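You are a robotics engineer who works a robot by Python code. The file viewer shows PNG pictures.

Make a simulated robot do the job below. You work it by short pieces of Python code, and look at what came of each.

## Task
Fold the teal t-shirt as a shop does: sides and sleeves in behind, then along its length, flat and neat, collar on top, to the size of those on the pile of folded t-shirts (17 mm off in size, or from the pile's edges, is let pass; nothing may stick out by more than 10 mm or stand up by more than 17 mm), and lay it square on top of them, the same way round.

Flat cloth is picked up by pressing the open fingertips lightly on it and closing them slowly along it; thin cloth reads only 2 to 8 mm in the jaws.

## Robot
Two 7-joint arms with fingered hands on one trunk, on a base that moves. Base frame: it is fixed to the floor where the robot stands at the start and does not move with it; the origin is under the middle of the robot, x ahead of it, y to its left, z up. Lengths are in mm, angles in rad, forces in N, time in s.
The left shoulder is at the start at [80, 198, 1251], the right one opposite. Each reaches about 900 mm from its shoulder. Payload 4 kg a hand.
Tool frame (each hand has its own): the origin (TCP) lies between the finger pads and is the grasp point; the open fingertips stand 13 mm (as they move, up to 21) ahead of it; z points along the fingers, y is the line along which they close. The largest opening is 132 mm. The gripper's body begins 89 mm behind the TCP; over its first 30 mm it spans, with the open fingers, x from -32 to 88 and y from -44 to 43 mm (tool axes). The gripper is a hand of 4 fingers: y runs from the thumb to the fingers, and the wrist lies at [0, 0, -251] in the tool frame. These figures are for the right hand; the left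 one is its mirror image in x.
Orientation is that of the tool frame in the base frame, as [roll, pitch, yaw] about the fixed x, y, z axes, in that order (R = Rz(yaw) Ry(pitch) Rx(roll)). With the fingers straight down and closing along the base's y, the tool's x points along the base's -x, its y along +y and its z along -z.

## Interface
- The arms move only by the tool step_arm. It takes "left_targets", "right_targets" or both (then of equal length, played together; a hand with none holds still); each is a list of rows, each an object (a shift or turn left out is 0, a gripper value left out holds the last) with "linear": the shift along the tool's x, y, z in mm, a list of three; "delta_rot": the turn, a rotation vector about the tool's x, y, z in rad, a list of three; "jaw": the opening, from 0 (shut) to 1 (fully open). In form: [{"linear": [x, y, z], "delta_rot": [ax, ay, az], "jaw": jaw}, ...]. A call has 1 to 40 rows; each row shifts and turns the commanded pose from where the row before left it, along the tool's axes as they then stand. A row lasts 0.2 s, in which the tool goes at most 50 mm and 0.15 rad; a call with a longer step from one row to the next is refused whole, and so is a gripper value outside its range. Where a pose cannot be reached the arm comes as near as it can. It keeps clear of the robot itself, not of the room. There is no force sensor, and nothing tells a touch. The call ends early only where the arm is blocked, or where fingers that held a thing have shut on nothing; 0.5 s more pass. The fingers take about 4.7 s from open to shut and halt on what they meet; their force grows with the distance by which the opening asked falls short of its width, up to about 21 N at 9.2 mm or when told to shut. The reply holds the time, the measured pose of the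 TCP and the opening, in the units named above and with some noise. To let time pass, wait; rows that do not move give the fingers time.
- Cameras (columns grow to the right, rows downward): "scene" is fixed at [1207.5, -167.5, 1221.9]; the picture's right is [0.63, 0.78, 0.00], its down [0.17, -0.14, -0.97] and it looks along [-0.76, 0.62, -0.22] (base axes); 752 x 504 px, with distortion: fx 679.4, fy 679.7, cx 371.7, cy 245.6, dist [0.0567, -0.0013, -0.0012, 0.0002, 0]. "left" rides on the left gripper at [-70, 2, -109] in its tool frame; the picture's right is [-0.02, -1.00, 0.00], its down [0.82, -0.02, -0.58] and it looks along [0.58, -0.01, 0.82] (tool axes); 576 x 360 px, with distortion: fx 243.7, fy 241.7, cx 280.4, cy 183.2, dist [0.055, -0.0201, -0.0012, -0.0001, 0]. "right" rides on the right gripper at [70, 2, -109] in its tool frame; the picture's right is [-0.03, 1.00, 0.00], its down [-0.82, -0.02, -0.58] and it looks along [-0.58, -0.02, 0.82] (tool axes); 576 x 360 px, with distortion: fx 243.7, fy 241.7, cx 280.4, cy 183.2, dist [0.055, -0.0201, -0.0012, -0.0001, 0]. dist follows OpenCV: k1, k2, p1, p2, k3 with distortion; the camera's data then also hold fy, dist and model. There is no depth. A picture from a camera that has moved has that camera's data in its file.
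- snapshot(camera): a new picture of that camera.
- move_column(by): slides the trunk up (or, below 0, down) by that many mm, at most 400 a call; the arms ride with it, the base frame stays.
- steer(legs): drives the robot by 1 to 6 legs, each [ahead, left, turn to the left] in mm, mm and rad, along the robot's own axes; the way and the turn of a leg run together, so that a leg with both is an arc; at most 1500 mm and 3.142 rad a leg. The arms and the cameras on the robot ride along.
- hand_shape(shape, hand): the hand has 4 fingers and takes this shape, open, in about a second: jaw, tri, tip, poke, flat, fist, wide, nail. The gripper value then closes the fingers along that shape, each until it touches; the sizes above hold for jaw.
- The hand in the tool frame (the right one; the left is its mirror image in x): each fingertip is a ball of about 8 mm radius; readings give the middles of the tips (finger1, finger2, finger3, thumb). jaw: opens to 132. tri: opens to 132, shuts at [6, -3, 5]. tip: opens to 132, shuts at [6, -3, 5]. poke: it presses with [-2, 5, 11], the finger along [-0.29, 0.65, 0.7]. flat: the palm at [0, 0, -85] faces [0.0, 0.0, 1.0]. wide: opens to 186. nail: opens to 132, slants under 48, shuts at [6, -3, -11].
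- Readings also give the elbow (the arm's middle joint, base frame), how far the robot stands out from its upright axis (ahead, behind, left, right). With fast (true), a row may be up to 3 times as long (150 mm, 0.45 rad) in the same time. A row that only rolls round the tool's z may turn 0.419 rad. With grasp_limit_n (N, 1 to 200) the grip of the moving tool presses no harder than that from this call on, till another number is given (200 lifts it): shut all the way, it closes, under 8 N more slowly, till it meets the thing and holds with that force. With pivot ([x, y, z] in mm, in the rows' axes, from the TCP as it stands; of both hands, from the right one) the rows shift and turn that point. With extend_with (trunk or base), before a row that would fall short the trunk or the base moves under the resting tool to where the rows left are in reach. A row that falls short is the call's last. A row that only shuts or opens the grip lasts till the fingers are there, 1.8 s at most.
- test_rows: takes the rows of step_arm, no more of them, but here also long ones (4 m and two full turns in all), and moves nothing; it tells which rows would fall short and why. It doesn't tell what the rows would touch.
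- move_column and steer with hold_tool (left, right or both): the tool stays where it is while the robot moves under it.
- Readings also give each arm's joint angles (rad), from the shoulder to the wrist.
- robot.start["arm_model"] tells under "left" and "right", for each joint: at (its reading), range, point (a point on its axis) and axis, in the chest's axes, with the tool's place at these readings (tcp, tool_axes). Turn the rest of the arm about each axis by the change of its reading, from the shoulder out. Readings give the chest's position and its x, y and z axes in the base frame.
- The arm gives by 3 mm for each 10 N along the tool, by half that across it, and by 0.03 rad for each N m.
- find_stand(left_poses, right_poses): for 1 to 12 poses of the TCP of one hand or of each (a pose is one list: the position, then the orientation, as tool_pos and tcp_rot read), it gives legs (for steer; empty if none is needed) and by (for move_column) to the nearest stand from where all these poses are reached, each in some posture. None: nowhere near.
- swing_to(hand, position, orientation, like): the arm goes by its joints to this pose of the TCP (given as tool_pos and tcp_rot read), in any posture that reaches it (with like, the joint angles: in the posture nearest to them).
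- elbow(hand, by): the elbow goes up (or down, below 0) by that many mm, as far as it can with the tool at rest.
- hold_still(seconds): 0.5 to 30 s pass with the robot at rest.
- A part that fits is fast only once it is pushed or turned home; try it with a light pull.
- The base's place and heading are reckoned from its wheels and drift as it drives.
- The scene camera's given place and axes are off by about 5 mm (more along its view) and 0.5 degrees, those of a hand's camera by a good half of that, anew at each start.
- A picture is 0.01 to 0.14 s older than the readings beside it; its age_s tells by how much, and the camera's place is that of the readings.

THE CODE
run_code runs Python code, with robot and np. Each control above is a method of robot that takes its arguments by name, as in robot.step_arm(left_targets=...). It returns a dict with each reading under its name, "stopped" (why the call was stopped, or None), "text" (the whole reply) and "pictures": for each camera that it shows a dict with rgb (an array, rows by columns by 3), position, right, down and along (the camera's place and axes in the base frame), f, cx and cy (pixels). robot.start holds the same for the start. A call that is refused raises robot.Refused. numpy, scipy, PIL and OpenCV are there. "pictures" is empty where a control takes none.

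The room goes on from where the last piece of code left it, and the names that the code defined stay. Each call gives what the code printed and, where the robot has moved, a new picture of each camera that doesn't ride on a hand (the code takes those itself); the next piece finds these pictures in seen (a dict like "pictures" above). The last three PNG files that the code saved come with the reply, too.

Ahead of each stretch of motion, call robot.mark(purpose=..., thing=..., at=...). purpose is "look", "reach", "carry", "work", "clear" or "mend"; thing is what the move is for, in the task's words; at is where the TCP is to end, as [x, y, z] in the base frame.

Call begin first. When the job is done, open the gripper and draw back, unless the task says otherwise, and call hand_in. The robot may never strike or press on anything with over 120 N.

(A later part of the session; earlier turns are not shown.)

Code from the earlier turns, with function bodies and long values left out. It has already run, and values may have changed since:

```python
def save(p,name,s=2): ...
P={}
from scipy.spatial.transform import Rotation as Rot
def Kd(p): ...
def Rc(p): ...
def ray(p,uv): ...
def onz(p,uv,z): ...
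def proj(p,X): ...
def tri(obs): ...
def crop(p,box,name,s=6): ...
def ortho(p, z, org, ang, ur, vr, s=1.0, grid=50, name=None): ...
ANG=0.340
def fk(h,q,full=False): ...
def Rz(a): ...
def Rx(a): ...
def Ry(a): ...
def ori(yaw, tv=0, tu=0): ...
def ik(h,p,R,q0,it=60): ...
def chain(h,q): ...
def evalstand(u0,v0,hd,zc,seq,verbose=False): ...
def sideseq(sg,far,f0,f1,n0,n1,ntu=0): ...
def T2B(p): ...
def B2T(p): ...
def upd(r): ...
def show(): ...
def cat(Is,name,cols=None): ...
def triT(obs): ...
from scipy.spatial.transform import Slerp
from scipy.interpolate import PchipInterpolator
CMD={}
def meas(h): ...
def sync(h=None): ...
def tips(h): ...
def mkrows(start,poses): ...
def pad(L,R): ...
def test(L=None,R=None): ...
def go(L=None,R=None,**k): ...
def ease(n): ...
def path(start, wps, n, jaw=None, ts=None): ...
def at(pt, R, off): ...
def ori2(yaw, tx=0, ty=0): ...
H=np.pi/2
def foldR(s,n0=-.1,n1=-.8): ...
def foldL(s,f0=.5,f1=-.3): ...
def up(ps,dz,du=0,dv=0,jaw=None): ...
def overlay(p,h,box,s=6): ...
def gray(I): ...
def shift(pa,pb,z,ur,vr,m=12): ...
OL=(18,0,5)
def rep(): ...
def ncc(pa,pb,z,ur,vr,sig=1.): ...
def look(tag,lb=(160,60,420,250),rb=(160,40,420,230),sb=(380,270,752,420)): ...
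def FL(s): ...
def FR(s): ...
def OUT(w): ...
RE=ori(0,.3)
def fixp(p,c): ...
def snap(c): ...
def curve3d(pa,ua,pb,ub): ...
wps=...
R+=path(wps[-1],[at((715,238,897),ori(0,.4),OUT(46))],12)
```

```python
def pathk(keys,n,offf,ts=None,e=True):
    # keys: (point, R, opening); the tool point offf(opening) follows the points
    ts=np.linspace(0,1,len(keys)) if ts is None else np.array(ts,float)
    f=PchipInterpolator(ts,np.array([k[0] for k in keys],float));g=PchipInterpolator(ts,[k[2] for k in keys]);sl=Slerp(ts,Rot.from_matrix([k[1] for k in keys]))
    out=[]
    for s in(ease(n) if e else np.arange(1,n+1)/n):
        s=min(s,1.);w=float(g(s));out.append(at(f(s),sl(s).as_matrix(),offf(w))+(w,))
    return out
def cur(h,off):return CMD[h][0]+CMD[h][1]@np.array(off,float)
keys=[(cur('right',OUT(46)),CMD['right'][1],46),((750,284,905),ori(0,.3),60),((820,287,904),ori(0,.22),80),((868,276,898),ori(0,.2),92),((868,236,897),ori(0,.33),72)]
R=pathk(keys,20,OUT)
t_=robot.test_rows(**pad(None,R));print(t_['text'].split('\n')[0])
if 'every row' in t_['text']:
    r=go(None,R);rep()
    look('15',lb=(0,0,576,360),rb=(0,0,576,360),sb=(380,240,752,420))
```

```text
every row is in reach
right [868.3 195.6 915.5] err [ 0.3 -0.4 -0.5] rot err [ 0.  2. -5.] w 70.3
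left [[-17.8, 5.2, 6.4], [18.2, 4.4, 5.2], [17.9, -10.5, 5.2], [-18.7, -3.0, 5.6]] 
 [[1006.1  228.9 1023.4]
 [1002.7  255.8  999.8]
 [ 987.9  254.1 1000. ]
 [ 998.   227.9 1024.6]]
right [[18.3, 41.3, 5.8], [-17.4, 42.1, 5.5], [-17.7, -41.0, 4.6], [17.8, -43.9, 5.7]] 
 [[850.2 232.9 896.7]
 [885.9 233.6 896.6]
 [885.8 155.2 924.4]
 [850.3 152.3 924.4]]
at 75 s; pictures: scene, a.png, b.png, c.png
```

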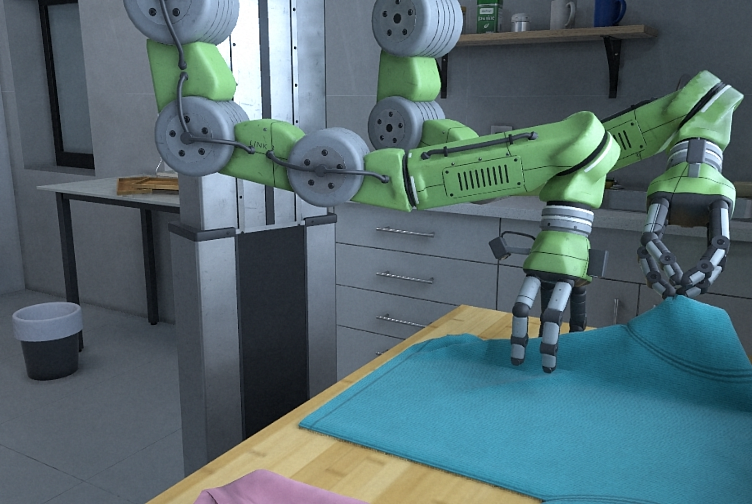

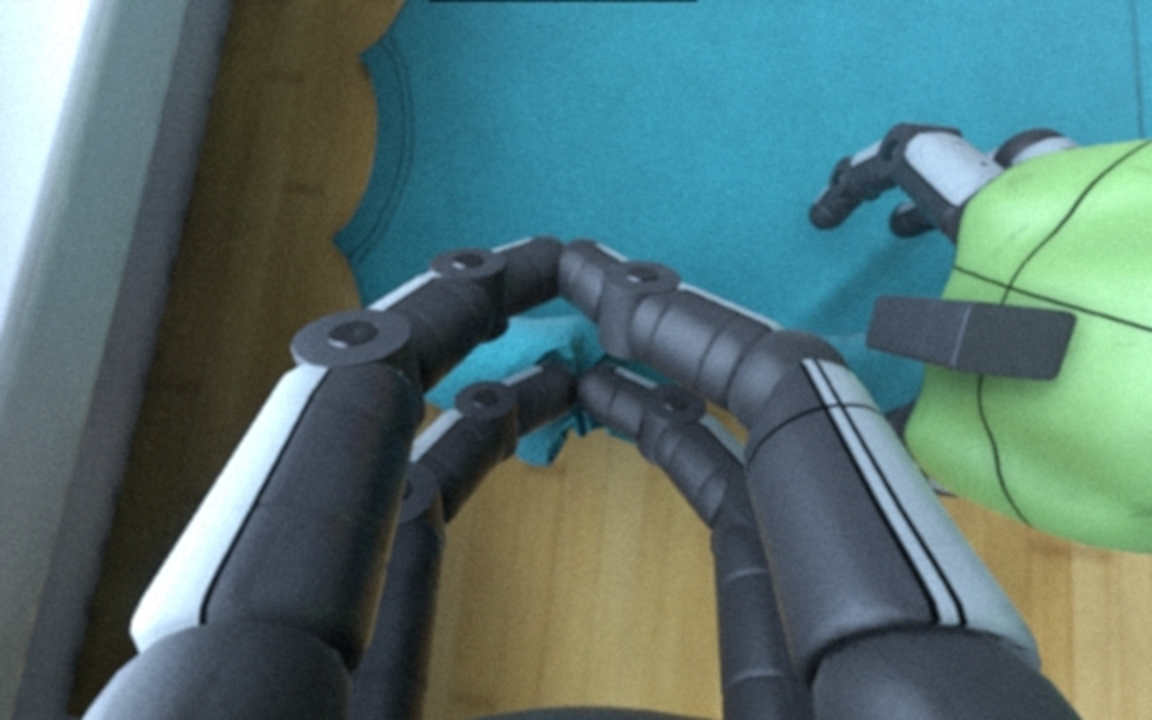

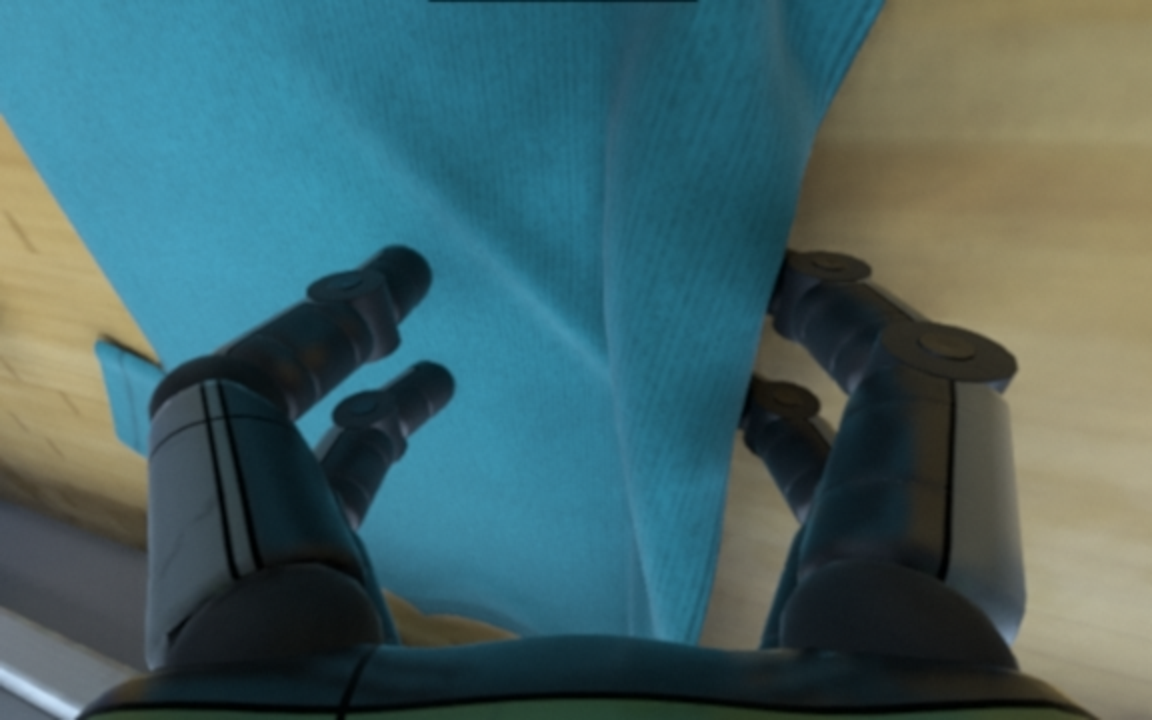

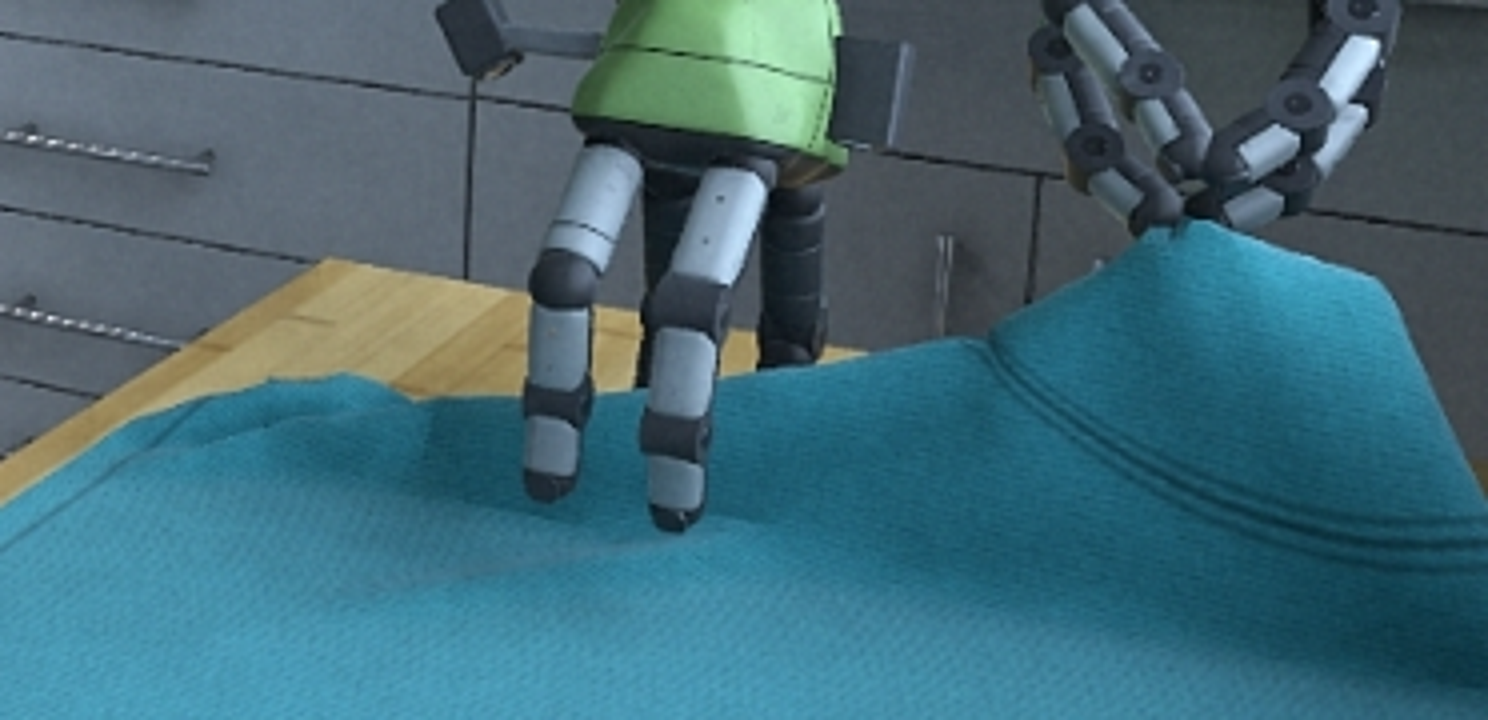

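```python
keys=[(cur('right',OUT(72)),CMD['right'][1],72),((805,231,899),ori(0,.42),58),((745,232,901),ori(0,.48),48)]
R=pathk(keys,14,OUT)
t_=robot.test_rows(**pad(None,R));print(t_['text'].split('\n')[0])
if 'every row' in t_['text']:
    r=go(None,R);rep()
    look('16',lb=(0,0,576,360),rb=(0,0,576,360),sb=(380,240,752,420))
```

```text
every row is in reach
right [744.3 205.3 919.5] err [-0.7 -0.6 -0.7] rot err [3. 2. 2.] w 47.4
left [[-17.8, 5.2, 6.4], [18.2, 4.4, 5.2], [17.9, -10.5, 5.2], [-18.7, -3.0, 5.6]] 
 [[1005.9  228.7 1023.5]
 [1002.4  255.7  999.9]
 [ 987.6  254.  1000.1]
 [ 997.7  227.8 1024.7]]
right [[17.6, 31.6, 6.1], [-17.7, 33.7, 5.0], [-17.6, -31.6, 5.5], [18.3, -34.0, 5.4]] 
 [[726.6 230.6 899.6]
 [761.9 233.  899.6]
 [762.  174.8 929.1]
 [726.1 172.6 930.3]]
at 82 s; pictures: scene, a.png, b.png, c.png
```

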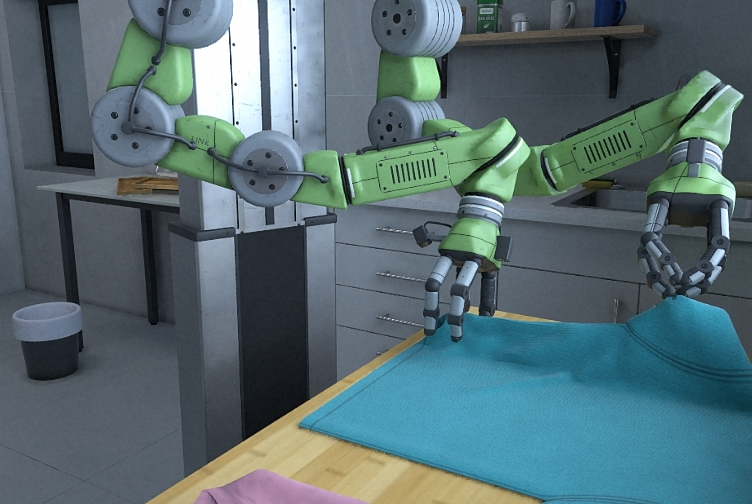

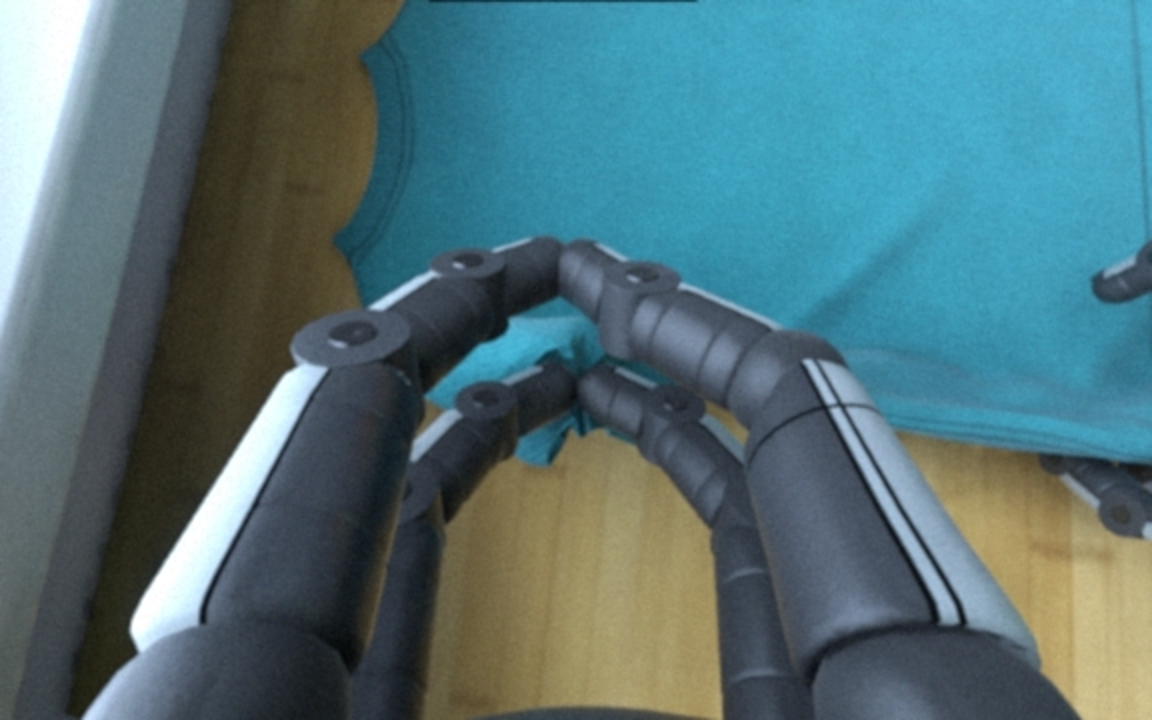

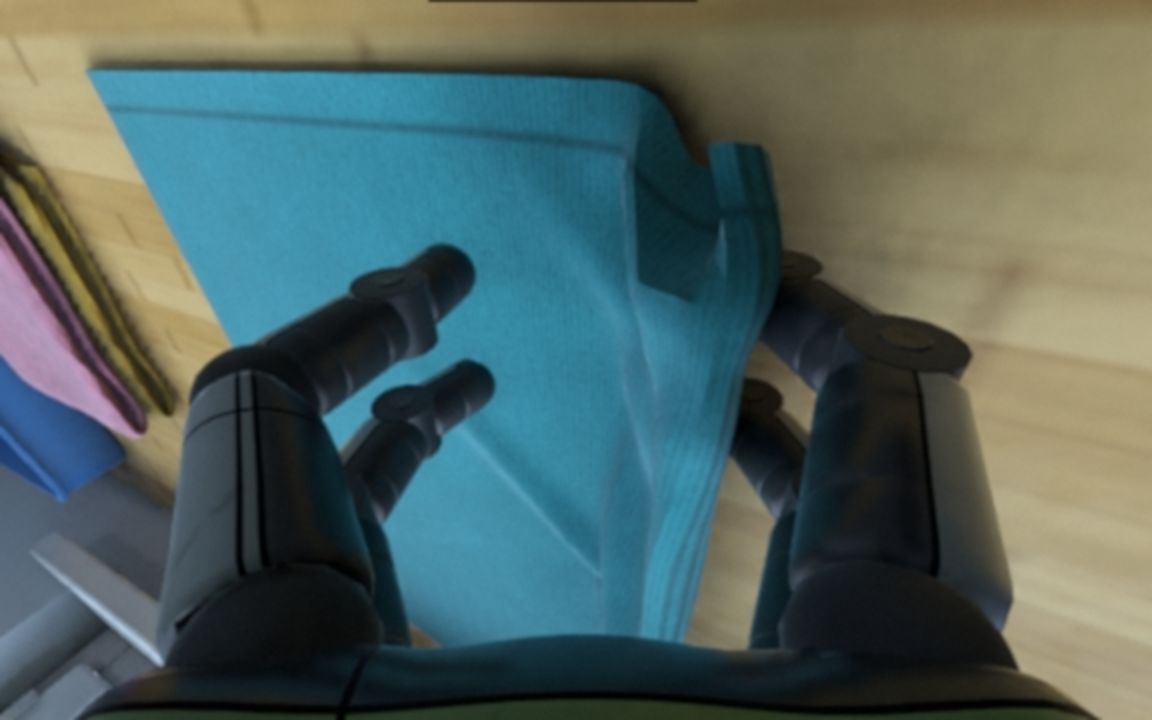

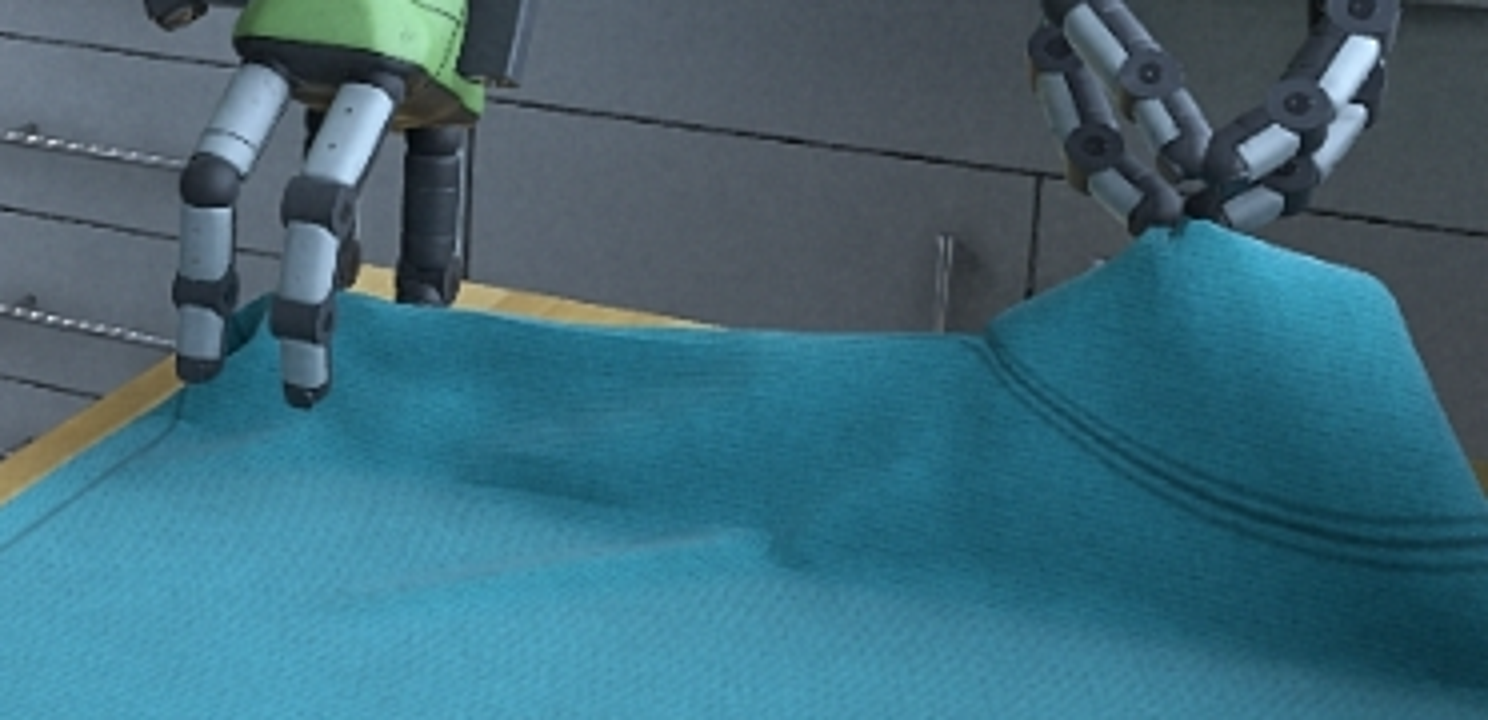

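```python
robot.mark(purpose='work',thing='teal t-shirt, grip the side edge at the hem',at=list(T2B([730,220,930])))
keys=[(cur('right',OUT(48)),CMD['right'][1],48),((734,231,910),ori(0,.46),36),((730,230,919),ori(0,.42),18),((730,229,922),ori(0,.38),0)]
R=pathk(keys,12,OUT,e=False);R+=[R[-1]]*2
r=go(None,R);rep()
look('17',lb=(0,0,576,360),rb=(0,0,576,360),sb=(380,240,752,420))
```

```text
right [729.8 223.3 929.3] err [-0.2 -0.1 -0.3] rot err [-6.  4. -4.] w 4.1
left [[-17.8, 5.2, 6.4], [18.2, 4.4, 5.2], [17.9, -10.5, 5.2], [-18.7, -3.0, 5.6]] 
 [[1005.9  228.7 1023.5]
 [1002.4  255.7  999.9]
 [ 987.6  254.  1000.1]
 [ 997.7  227.8 1024.7]]
right [[18.0, 7.9, 3.2], [-18.1, 8.6, 3.3], [-17.5, -8.2, 3.3], [18.2, -8.2, 3.7]] 
 [[711.8 229.5 923.4]
 [747.9 229.9 922.9]
 [747.3 214.4 929.3]
 [711.6 214.4 929. ]]
at 87 s; pictures: scene, a.png, b.png, c.png
```

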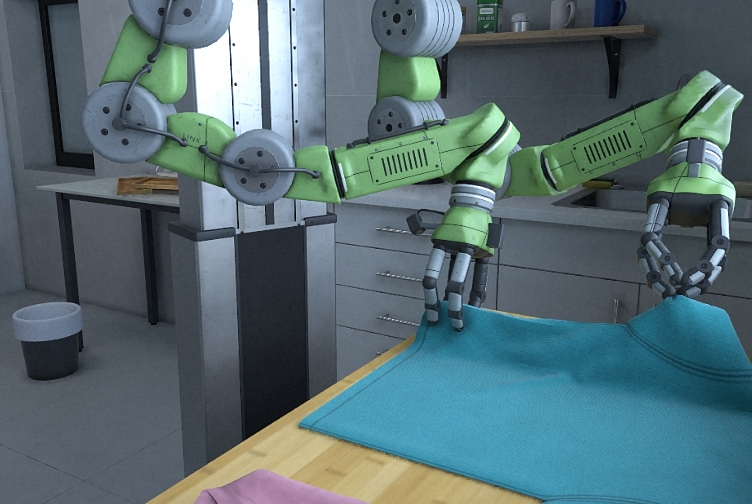

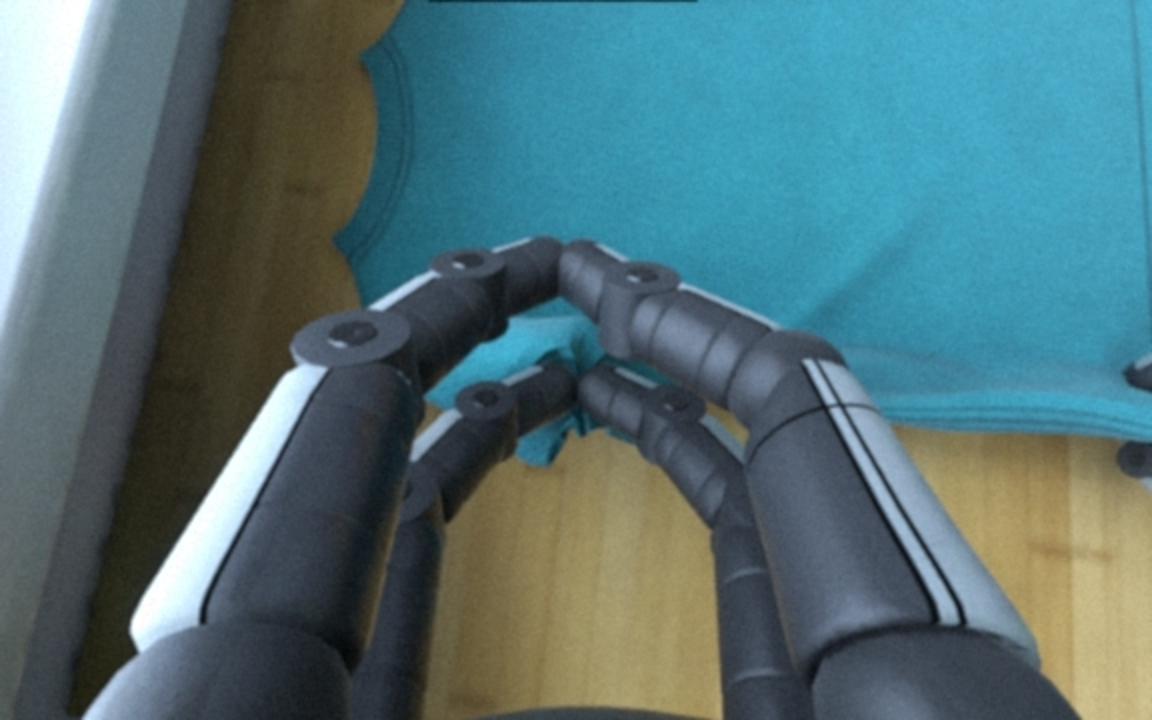

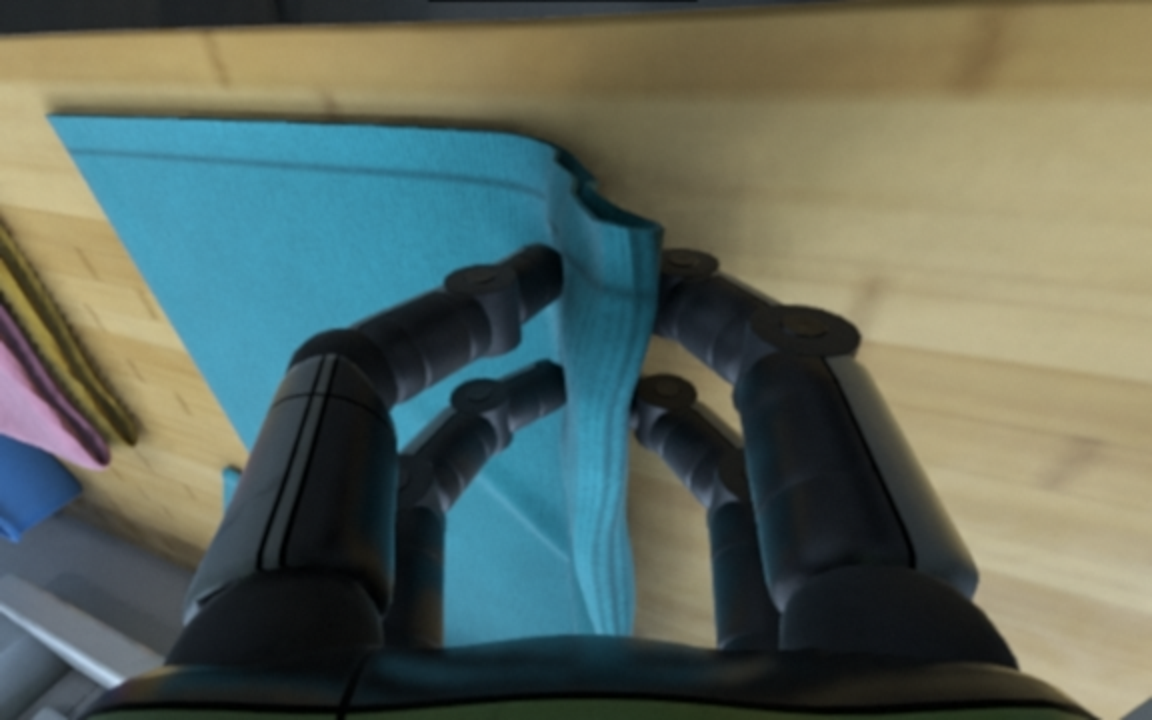

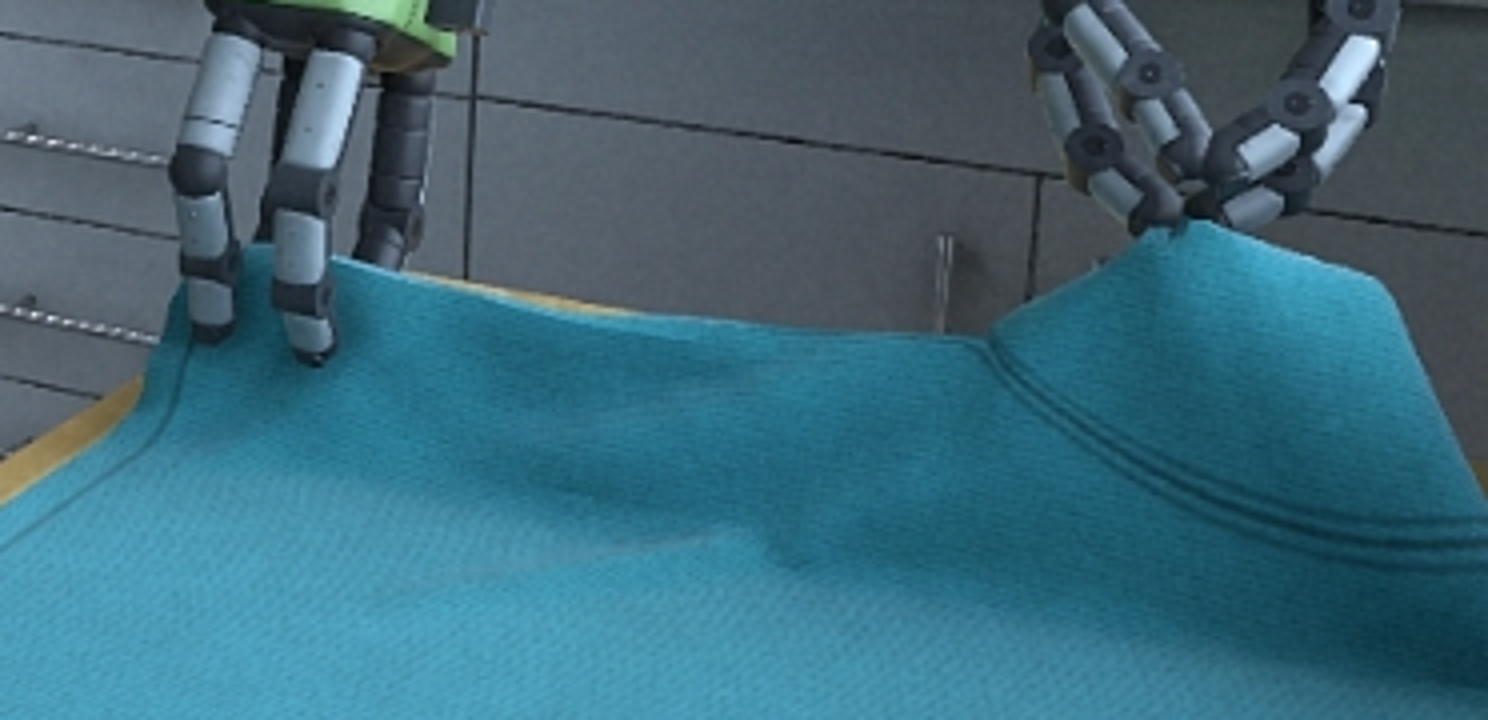

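```python
robot.mark(purpose='work',thing='teal t-shirt, fold left side in',at=list(T2B([1000,65,922])))
OC=(0,0,4)
kR=[(cur('right',OC),CMD['right'][1],0),((728,208,933),ori(0,.05),0),((727,187,932),ori(0,-.25),0),((726,168,922),ori(0,-.55),0),((726,155,909),ori(0,-.75),0)]
kL=[(cur('left',OL),CMD['left'][1],0),((998,215,1005),ori2(-H,ty=-.45),0),((998,165,992),ori2(-H-.2,ty=-.15),0),((999,118,962),ori2(-H-.4,ty=.1),0),((999,82,922),ori2(-H-.56,ty=.28),0)]
R=pathk(kR,20,lambda w:OC);L=pathk(kL,20,lambda w:OL)
t_=robot.test_rows(**pad(L,R));print(t_['text'].split('\n')[0])
if 'every row' in t_['text']:
    r=go(L,R);rep()
    look('18',lb=(0,0,576,360),rb=(0,0,576,360),sb=(280,240,752,504))
```

```text
every row is in reach
left [989.7  65.3 922. ] err [ 0.6 -0.9  0.2] rot err [3. 2. 4.] w 0.0
right [725.6 151.6 911.8] err [-0.4 -0.7 -0.1] rot err [-1.  3.  1.] w 4.4
left [[-17.8, 5.2, 6.4], [18.2, 4.4, 5.2], [17.9, -10.5, 5.2], [-18.7, -3.0, 5.6]] 
 [[ 986.    49.5  910.9]
 [1003.5   79.   922. ]
 [ 990.6   86.7  922. ]
 [ 978.5   52.9  911.4]]
right [[18.7, 8.5, 5.4], [-17.6, 8.5, 4.9], [-17.5, -7.0, 3.1], [18.2, -8.2, 3.7]] 
 [[706.9 161.5 913.7]
 [743.2 161.2 913.9]
 [743.1 148.6 904.7]
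 [707.4 148.1 903.6]]
at 95 s; pictures: scene, a.png, b.png, c.png
```

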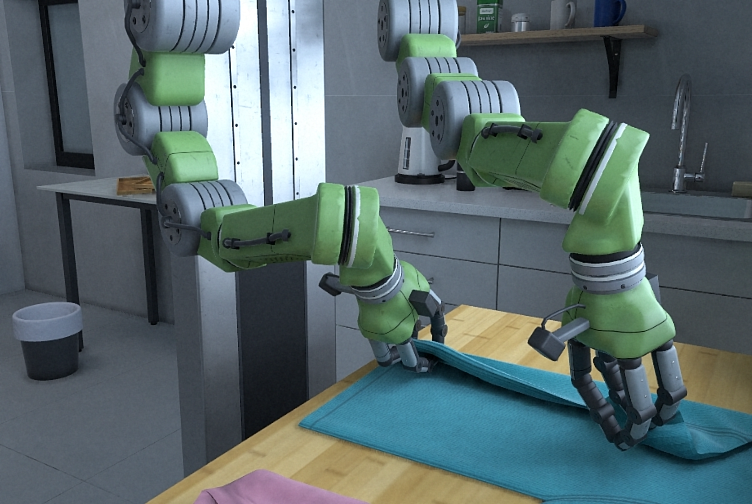

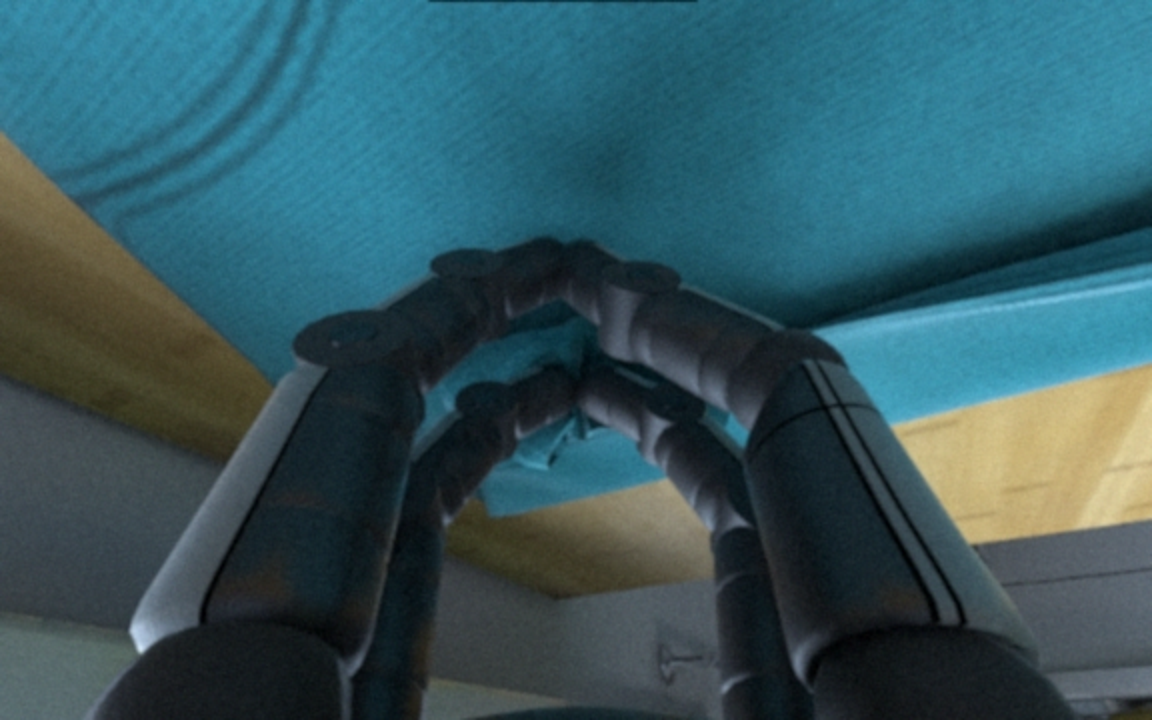

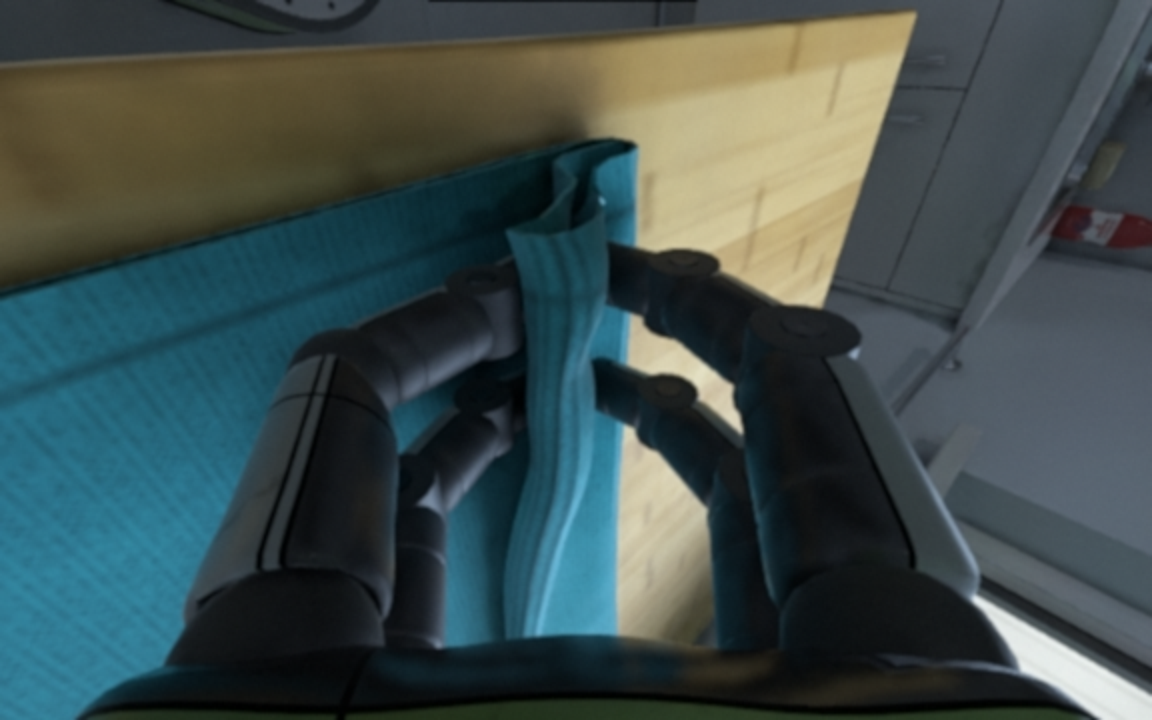

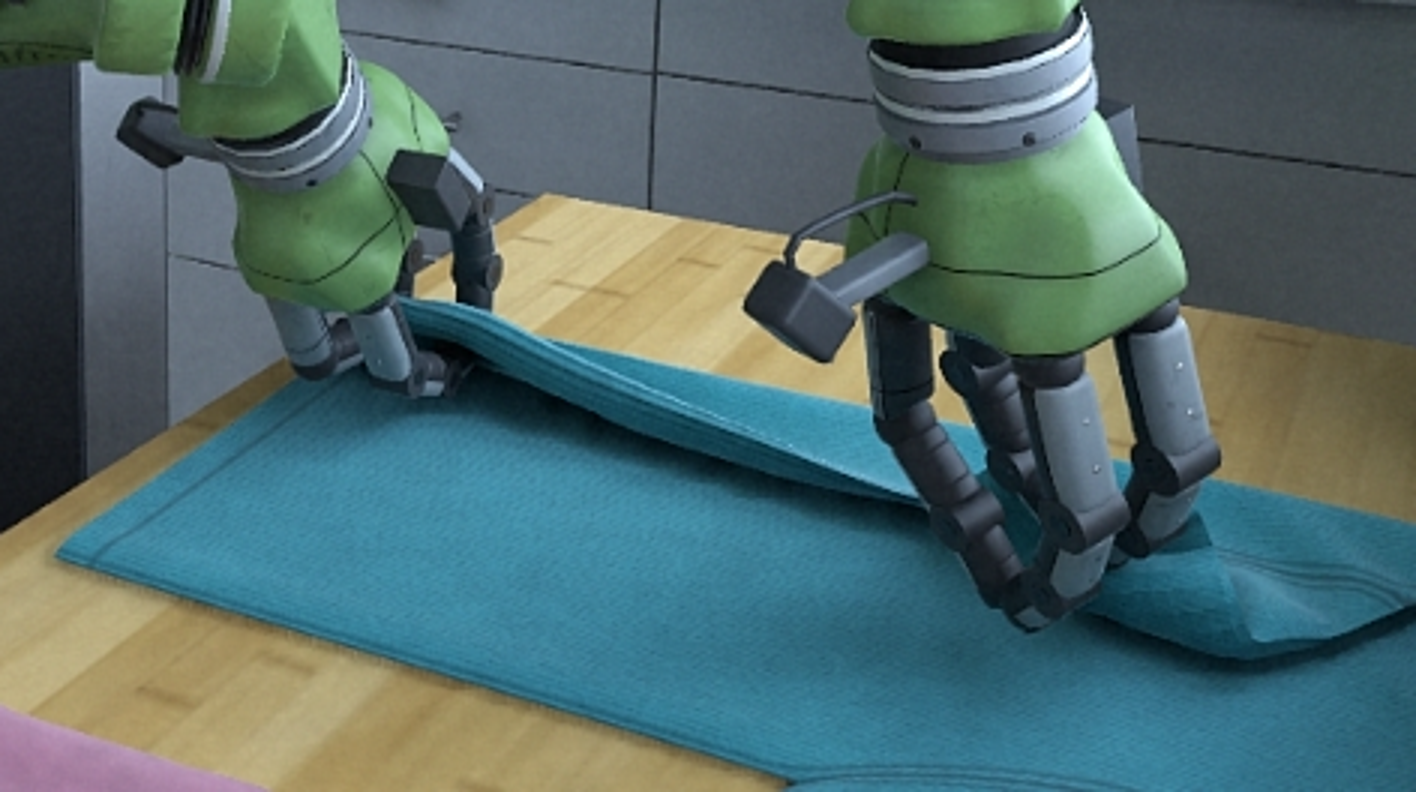

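```python
def pts(p,uvs,z):
    return np.array([B2T(onz(p,uv,z))[:2] for uv in uvs])
for z in(890,894):
    print(z,'right cam fold',pts(P['r18'],[(318,75),(316,110),(313,165),(309,250),(308,310)],z).tolist())
    print(z,'left cam fold',pts(P['l18'],[(246,258),(330,240),(447,213),(520,194),(574,182)],z).round().tolist())
    print(z,'scene fold',pts(P['s18'],[(462,350),(520,366),(567,376),(690,401),(750,413.5)],z).round().tolist())
cat([ortho(P['s18'],892,(0,0),ANG,(640,1160),(-120,300),s=1.6,grid=20),ortho(P['l18'],892,(0,0),ANG,(640,1160),(-120,300),s=1.6,grid=20)],'a.png')
print('right edge',pts(P['s18'],[(299,425),(420,463),(541,500)],886))
```

```text
890 right cam fold [[688.9889061427364, 199.54438792953238], [710.0507064784125, 199.70200609191394], [752.023846854951, 200.0567079106734], [850.971915844321, 201.36974902610692], [970.4571516737836, 206.14944953861306]]
890 left cam fold [[1131.0, 218.0], [1021.0, 222.0], [910.0, 220.0], [861.0, 216.0], [829.0, 216.0]]
890 scene fold [[747.0, 216.0], [829.0, 205.0], [886.0, 205.0], [1017.0, 210.0], [1073.0, 212.0]]
894 right cam fold [[687.7155948407177, 194.6637384359918], [707.9438426748644, 194.81511862196845], [748.2558327413491, 195.1557825814941], [843.2878827241263, 196.4168581152139], [958.0443102070042, 201.00739477395328]]
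894 left cam fold [[1124.0, 210.0], [1018.0, 214.0], [911.0, 212.0], [863.0, 208.0], [833.0, 208.0]]
894 scene fold [[751.0, 206.0], [832.0, 196.0], [889.0, 196.0], [1018.0, 201.0], [1073.0, 203.0]]
right edge [[684.6 -51.9]
 [824.2 -51.8]
 [936.5 -49.3]]
at 95 s; pictures: a.png
```

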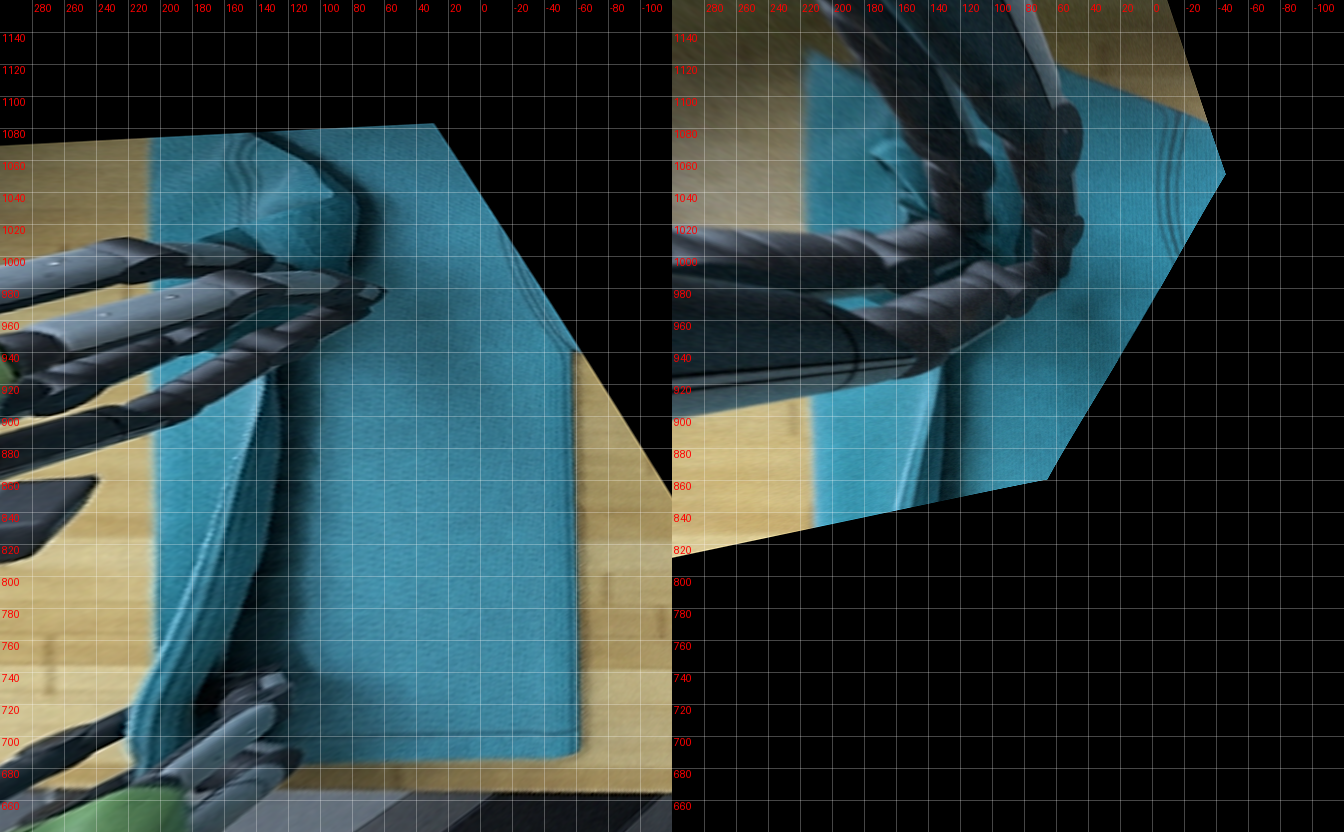

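```python
robot.mark(purpose='clear',thing='teal t-shirt, left side',at=list(T2B([726,100,960])))
def INN(w):return(0,-(w/2+8),4)
p0=cur('right',INN(0));R0=CMD['right'][1]
kR=[(p0,R0,0),(p0+[0,-2,0],R0,20),(p0+[0,-14,0],R0,28),(p0+[0,-45,2],ori(0,-.7),28),(p0+[0,-70,35],ori(0,-.55),28)]
R=pathk(kR,18,INN,e=False)
q0=cur('left',OL);Q0=CMD['left'][1]
kL=[(q0,Q0,0),(q0+[0,-3,0],Q0,22),(q0+[0,-5,4],Q0,42),(q0+[0,0,30],ori2(-H-.5,ty=.2),46),(q0+[0,20,70],ori2(-H-.3,ty=0),46)]
L=pathk(kL,18,lambda w:OL,e=False)
t_=robot.test_rows(**pad(L,R));print(t_['text'].split('\n')[0])
if 'every row' in t_['text']:
    r=go(L,R);rep()
    look('19',lb=(0,0,576,360),rb=(0,0,576,360),sb=(280,240,752,504))
```

```text
every row is in reach
left [994.1  85.7 997. ] err [0.4 0.9 0. ] rot err [ 1. -2. -2.] w 42.9
right [725.1  95.3 953.6] err [-0.9 -0.5  0.1] rot err [ 5.  4. -4.] w 25.9
left [[-18.0, 30.3, 6.0], [18.0, 30.6, 5.3], [17.7, -30.7, 5.3], [-18.3, -29.7, 6.2]] 
 [[1017.7   59.5  991. ]
 [1028.7   93.8  991.8]
 [ 970.   111.7  991.7]
 [ 960.3   77.1  990.7]]
right [[17.9, 21.4, 4.8], [-18.5, 20.5, 6.4], [-17.9, -22.0, 5.6], [17.7, -22.2, 6.0]] 
 [[707.3 116.1 960.9]
 [743.7 116.1 958.9]
 [742.9  79.5 937.2]
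 [707.3  79.7 936.9]]
at 101 s; pictures: scene, a.png, b.png, c.png
```

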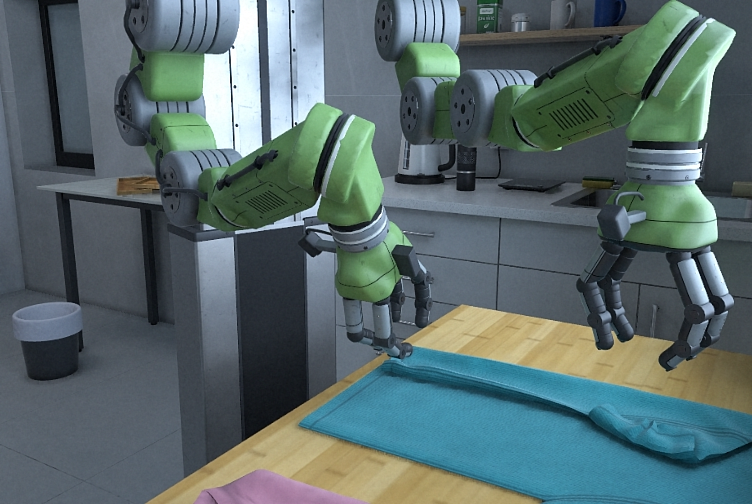

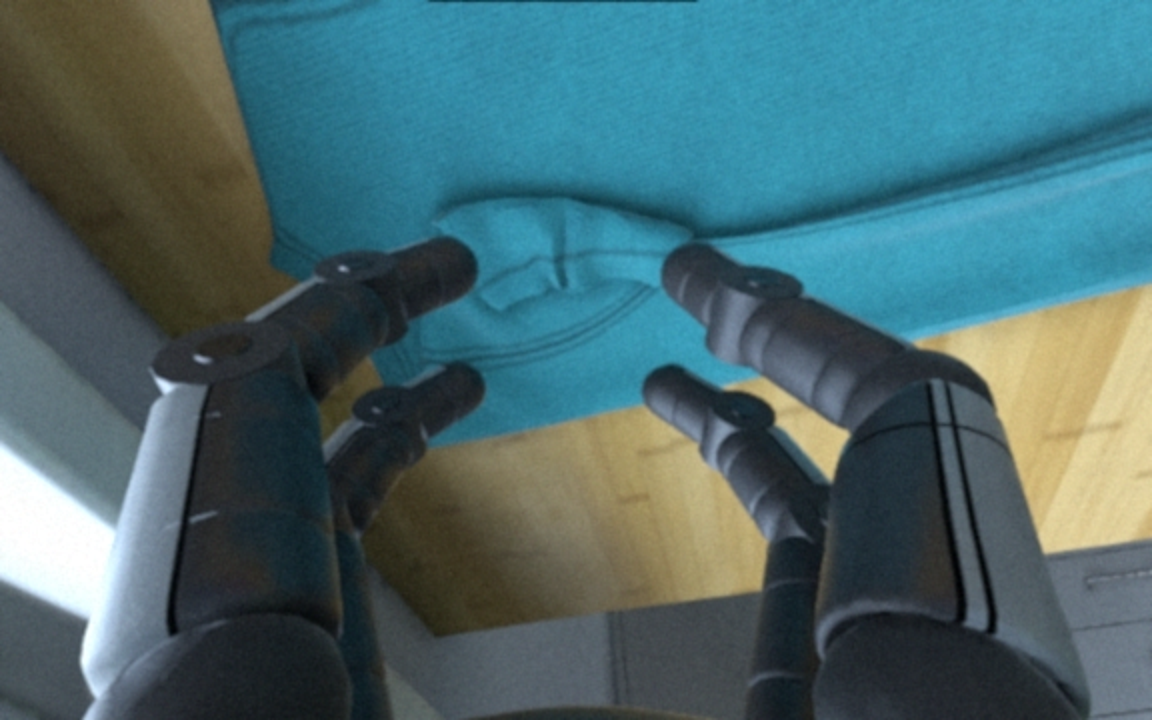

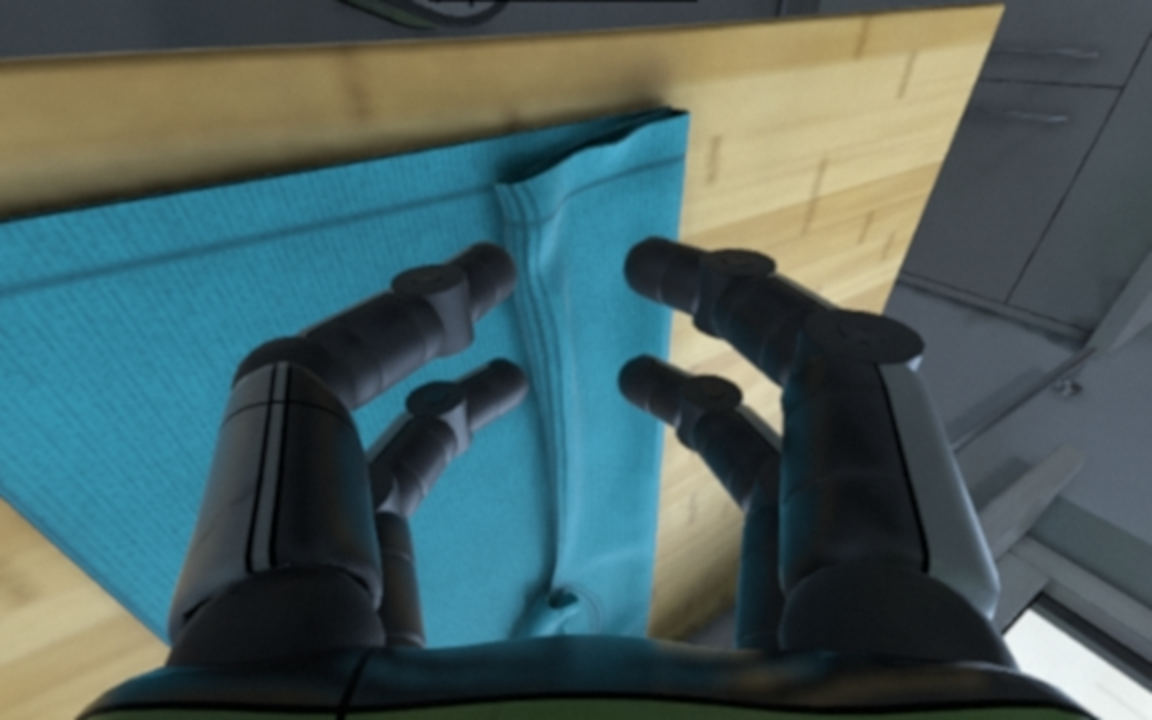

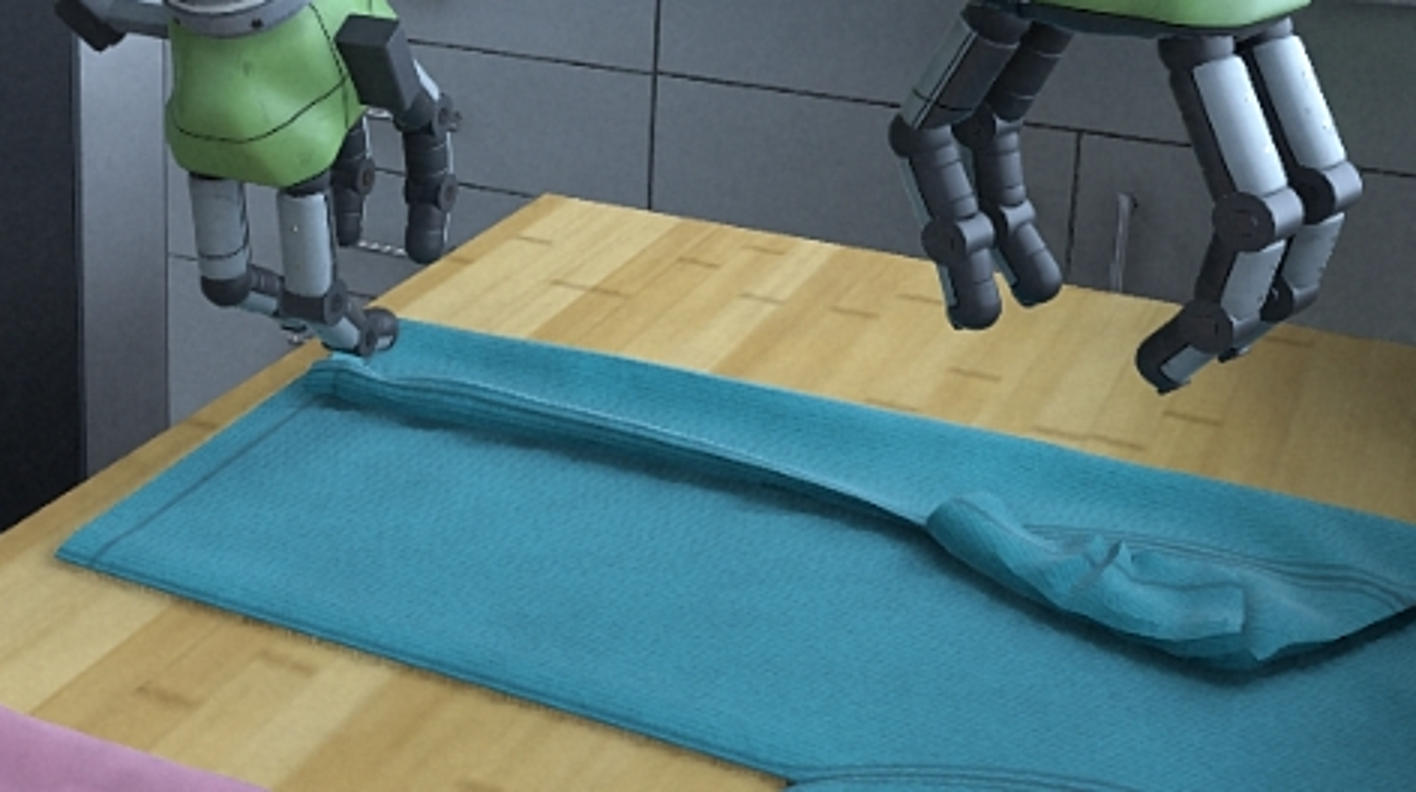

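```python
crop(P['l19'],(190,80,370,200),'a.png',7);crop(P['s19'],(570,385,752,480),'b.png',7)
print('tip',triT([(P['l19'],(250,155)),(P['s19'],(694,437))]))
print('pleat',triT([(P['l19'],(281,145)),(P['s19'],(655,421))]))
print('low',triT([(P['l19'],(326,143)),(P['s19'],(609,406))]))
print('armpit',triT([(P['l19'],(352,120)),(P['s19'],(587,415))]),triT([(P['r19'],(275,296)),(P['s19'],(587,415))]))
ortho(P['l19'],893,(0,0),ANG,(800,1180),(-40,260),s=2.6,grid=20,name='c.png')
```

```text
tip (array([1034.1,  120.7,  894.4]), [3.2, 3.2])
pleat (array([1000.3,  114. ,  904.1]), [3.5, 3.5])
low (array([957.9, 123. , 903.9]), [6.1, 6.1])
armpit (array([934.7, 114.4, 891.4]), [2.1, 2.1]) (array([935.3, 107.8, 898.1]), [3.2, 3.2])
at 101 s; pictures: a.png, b.png, c.png
```

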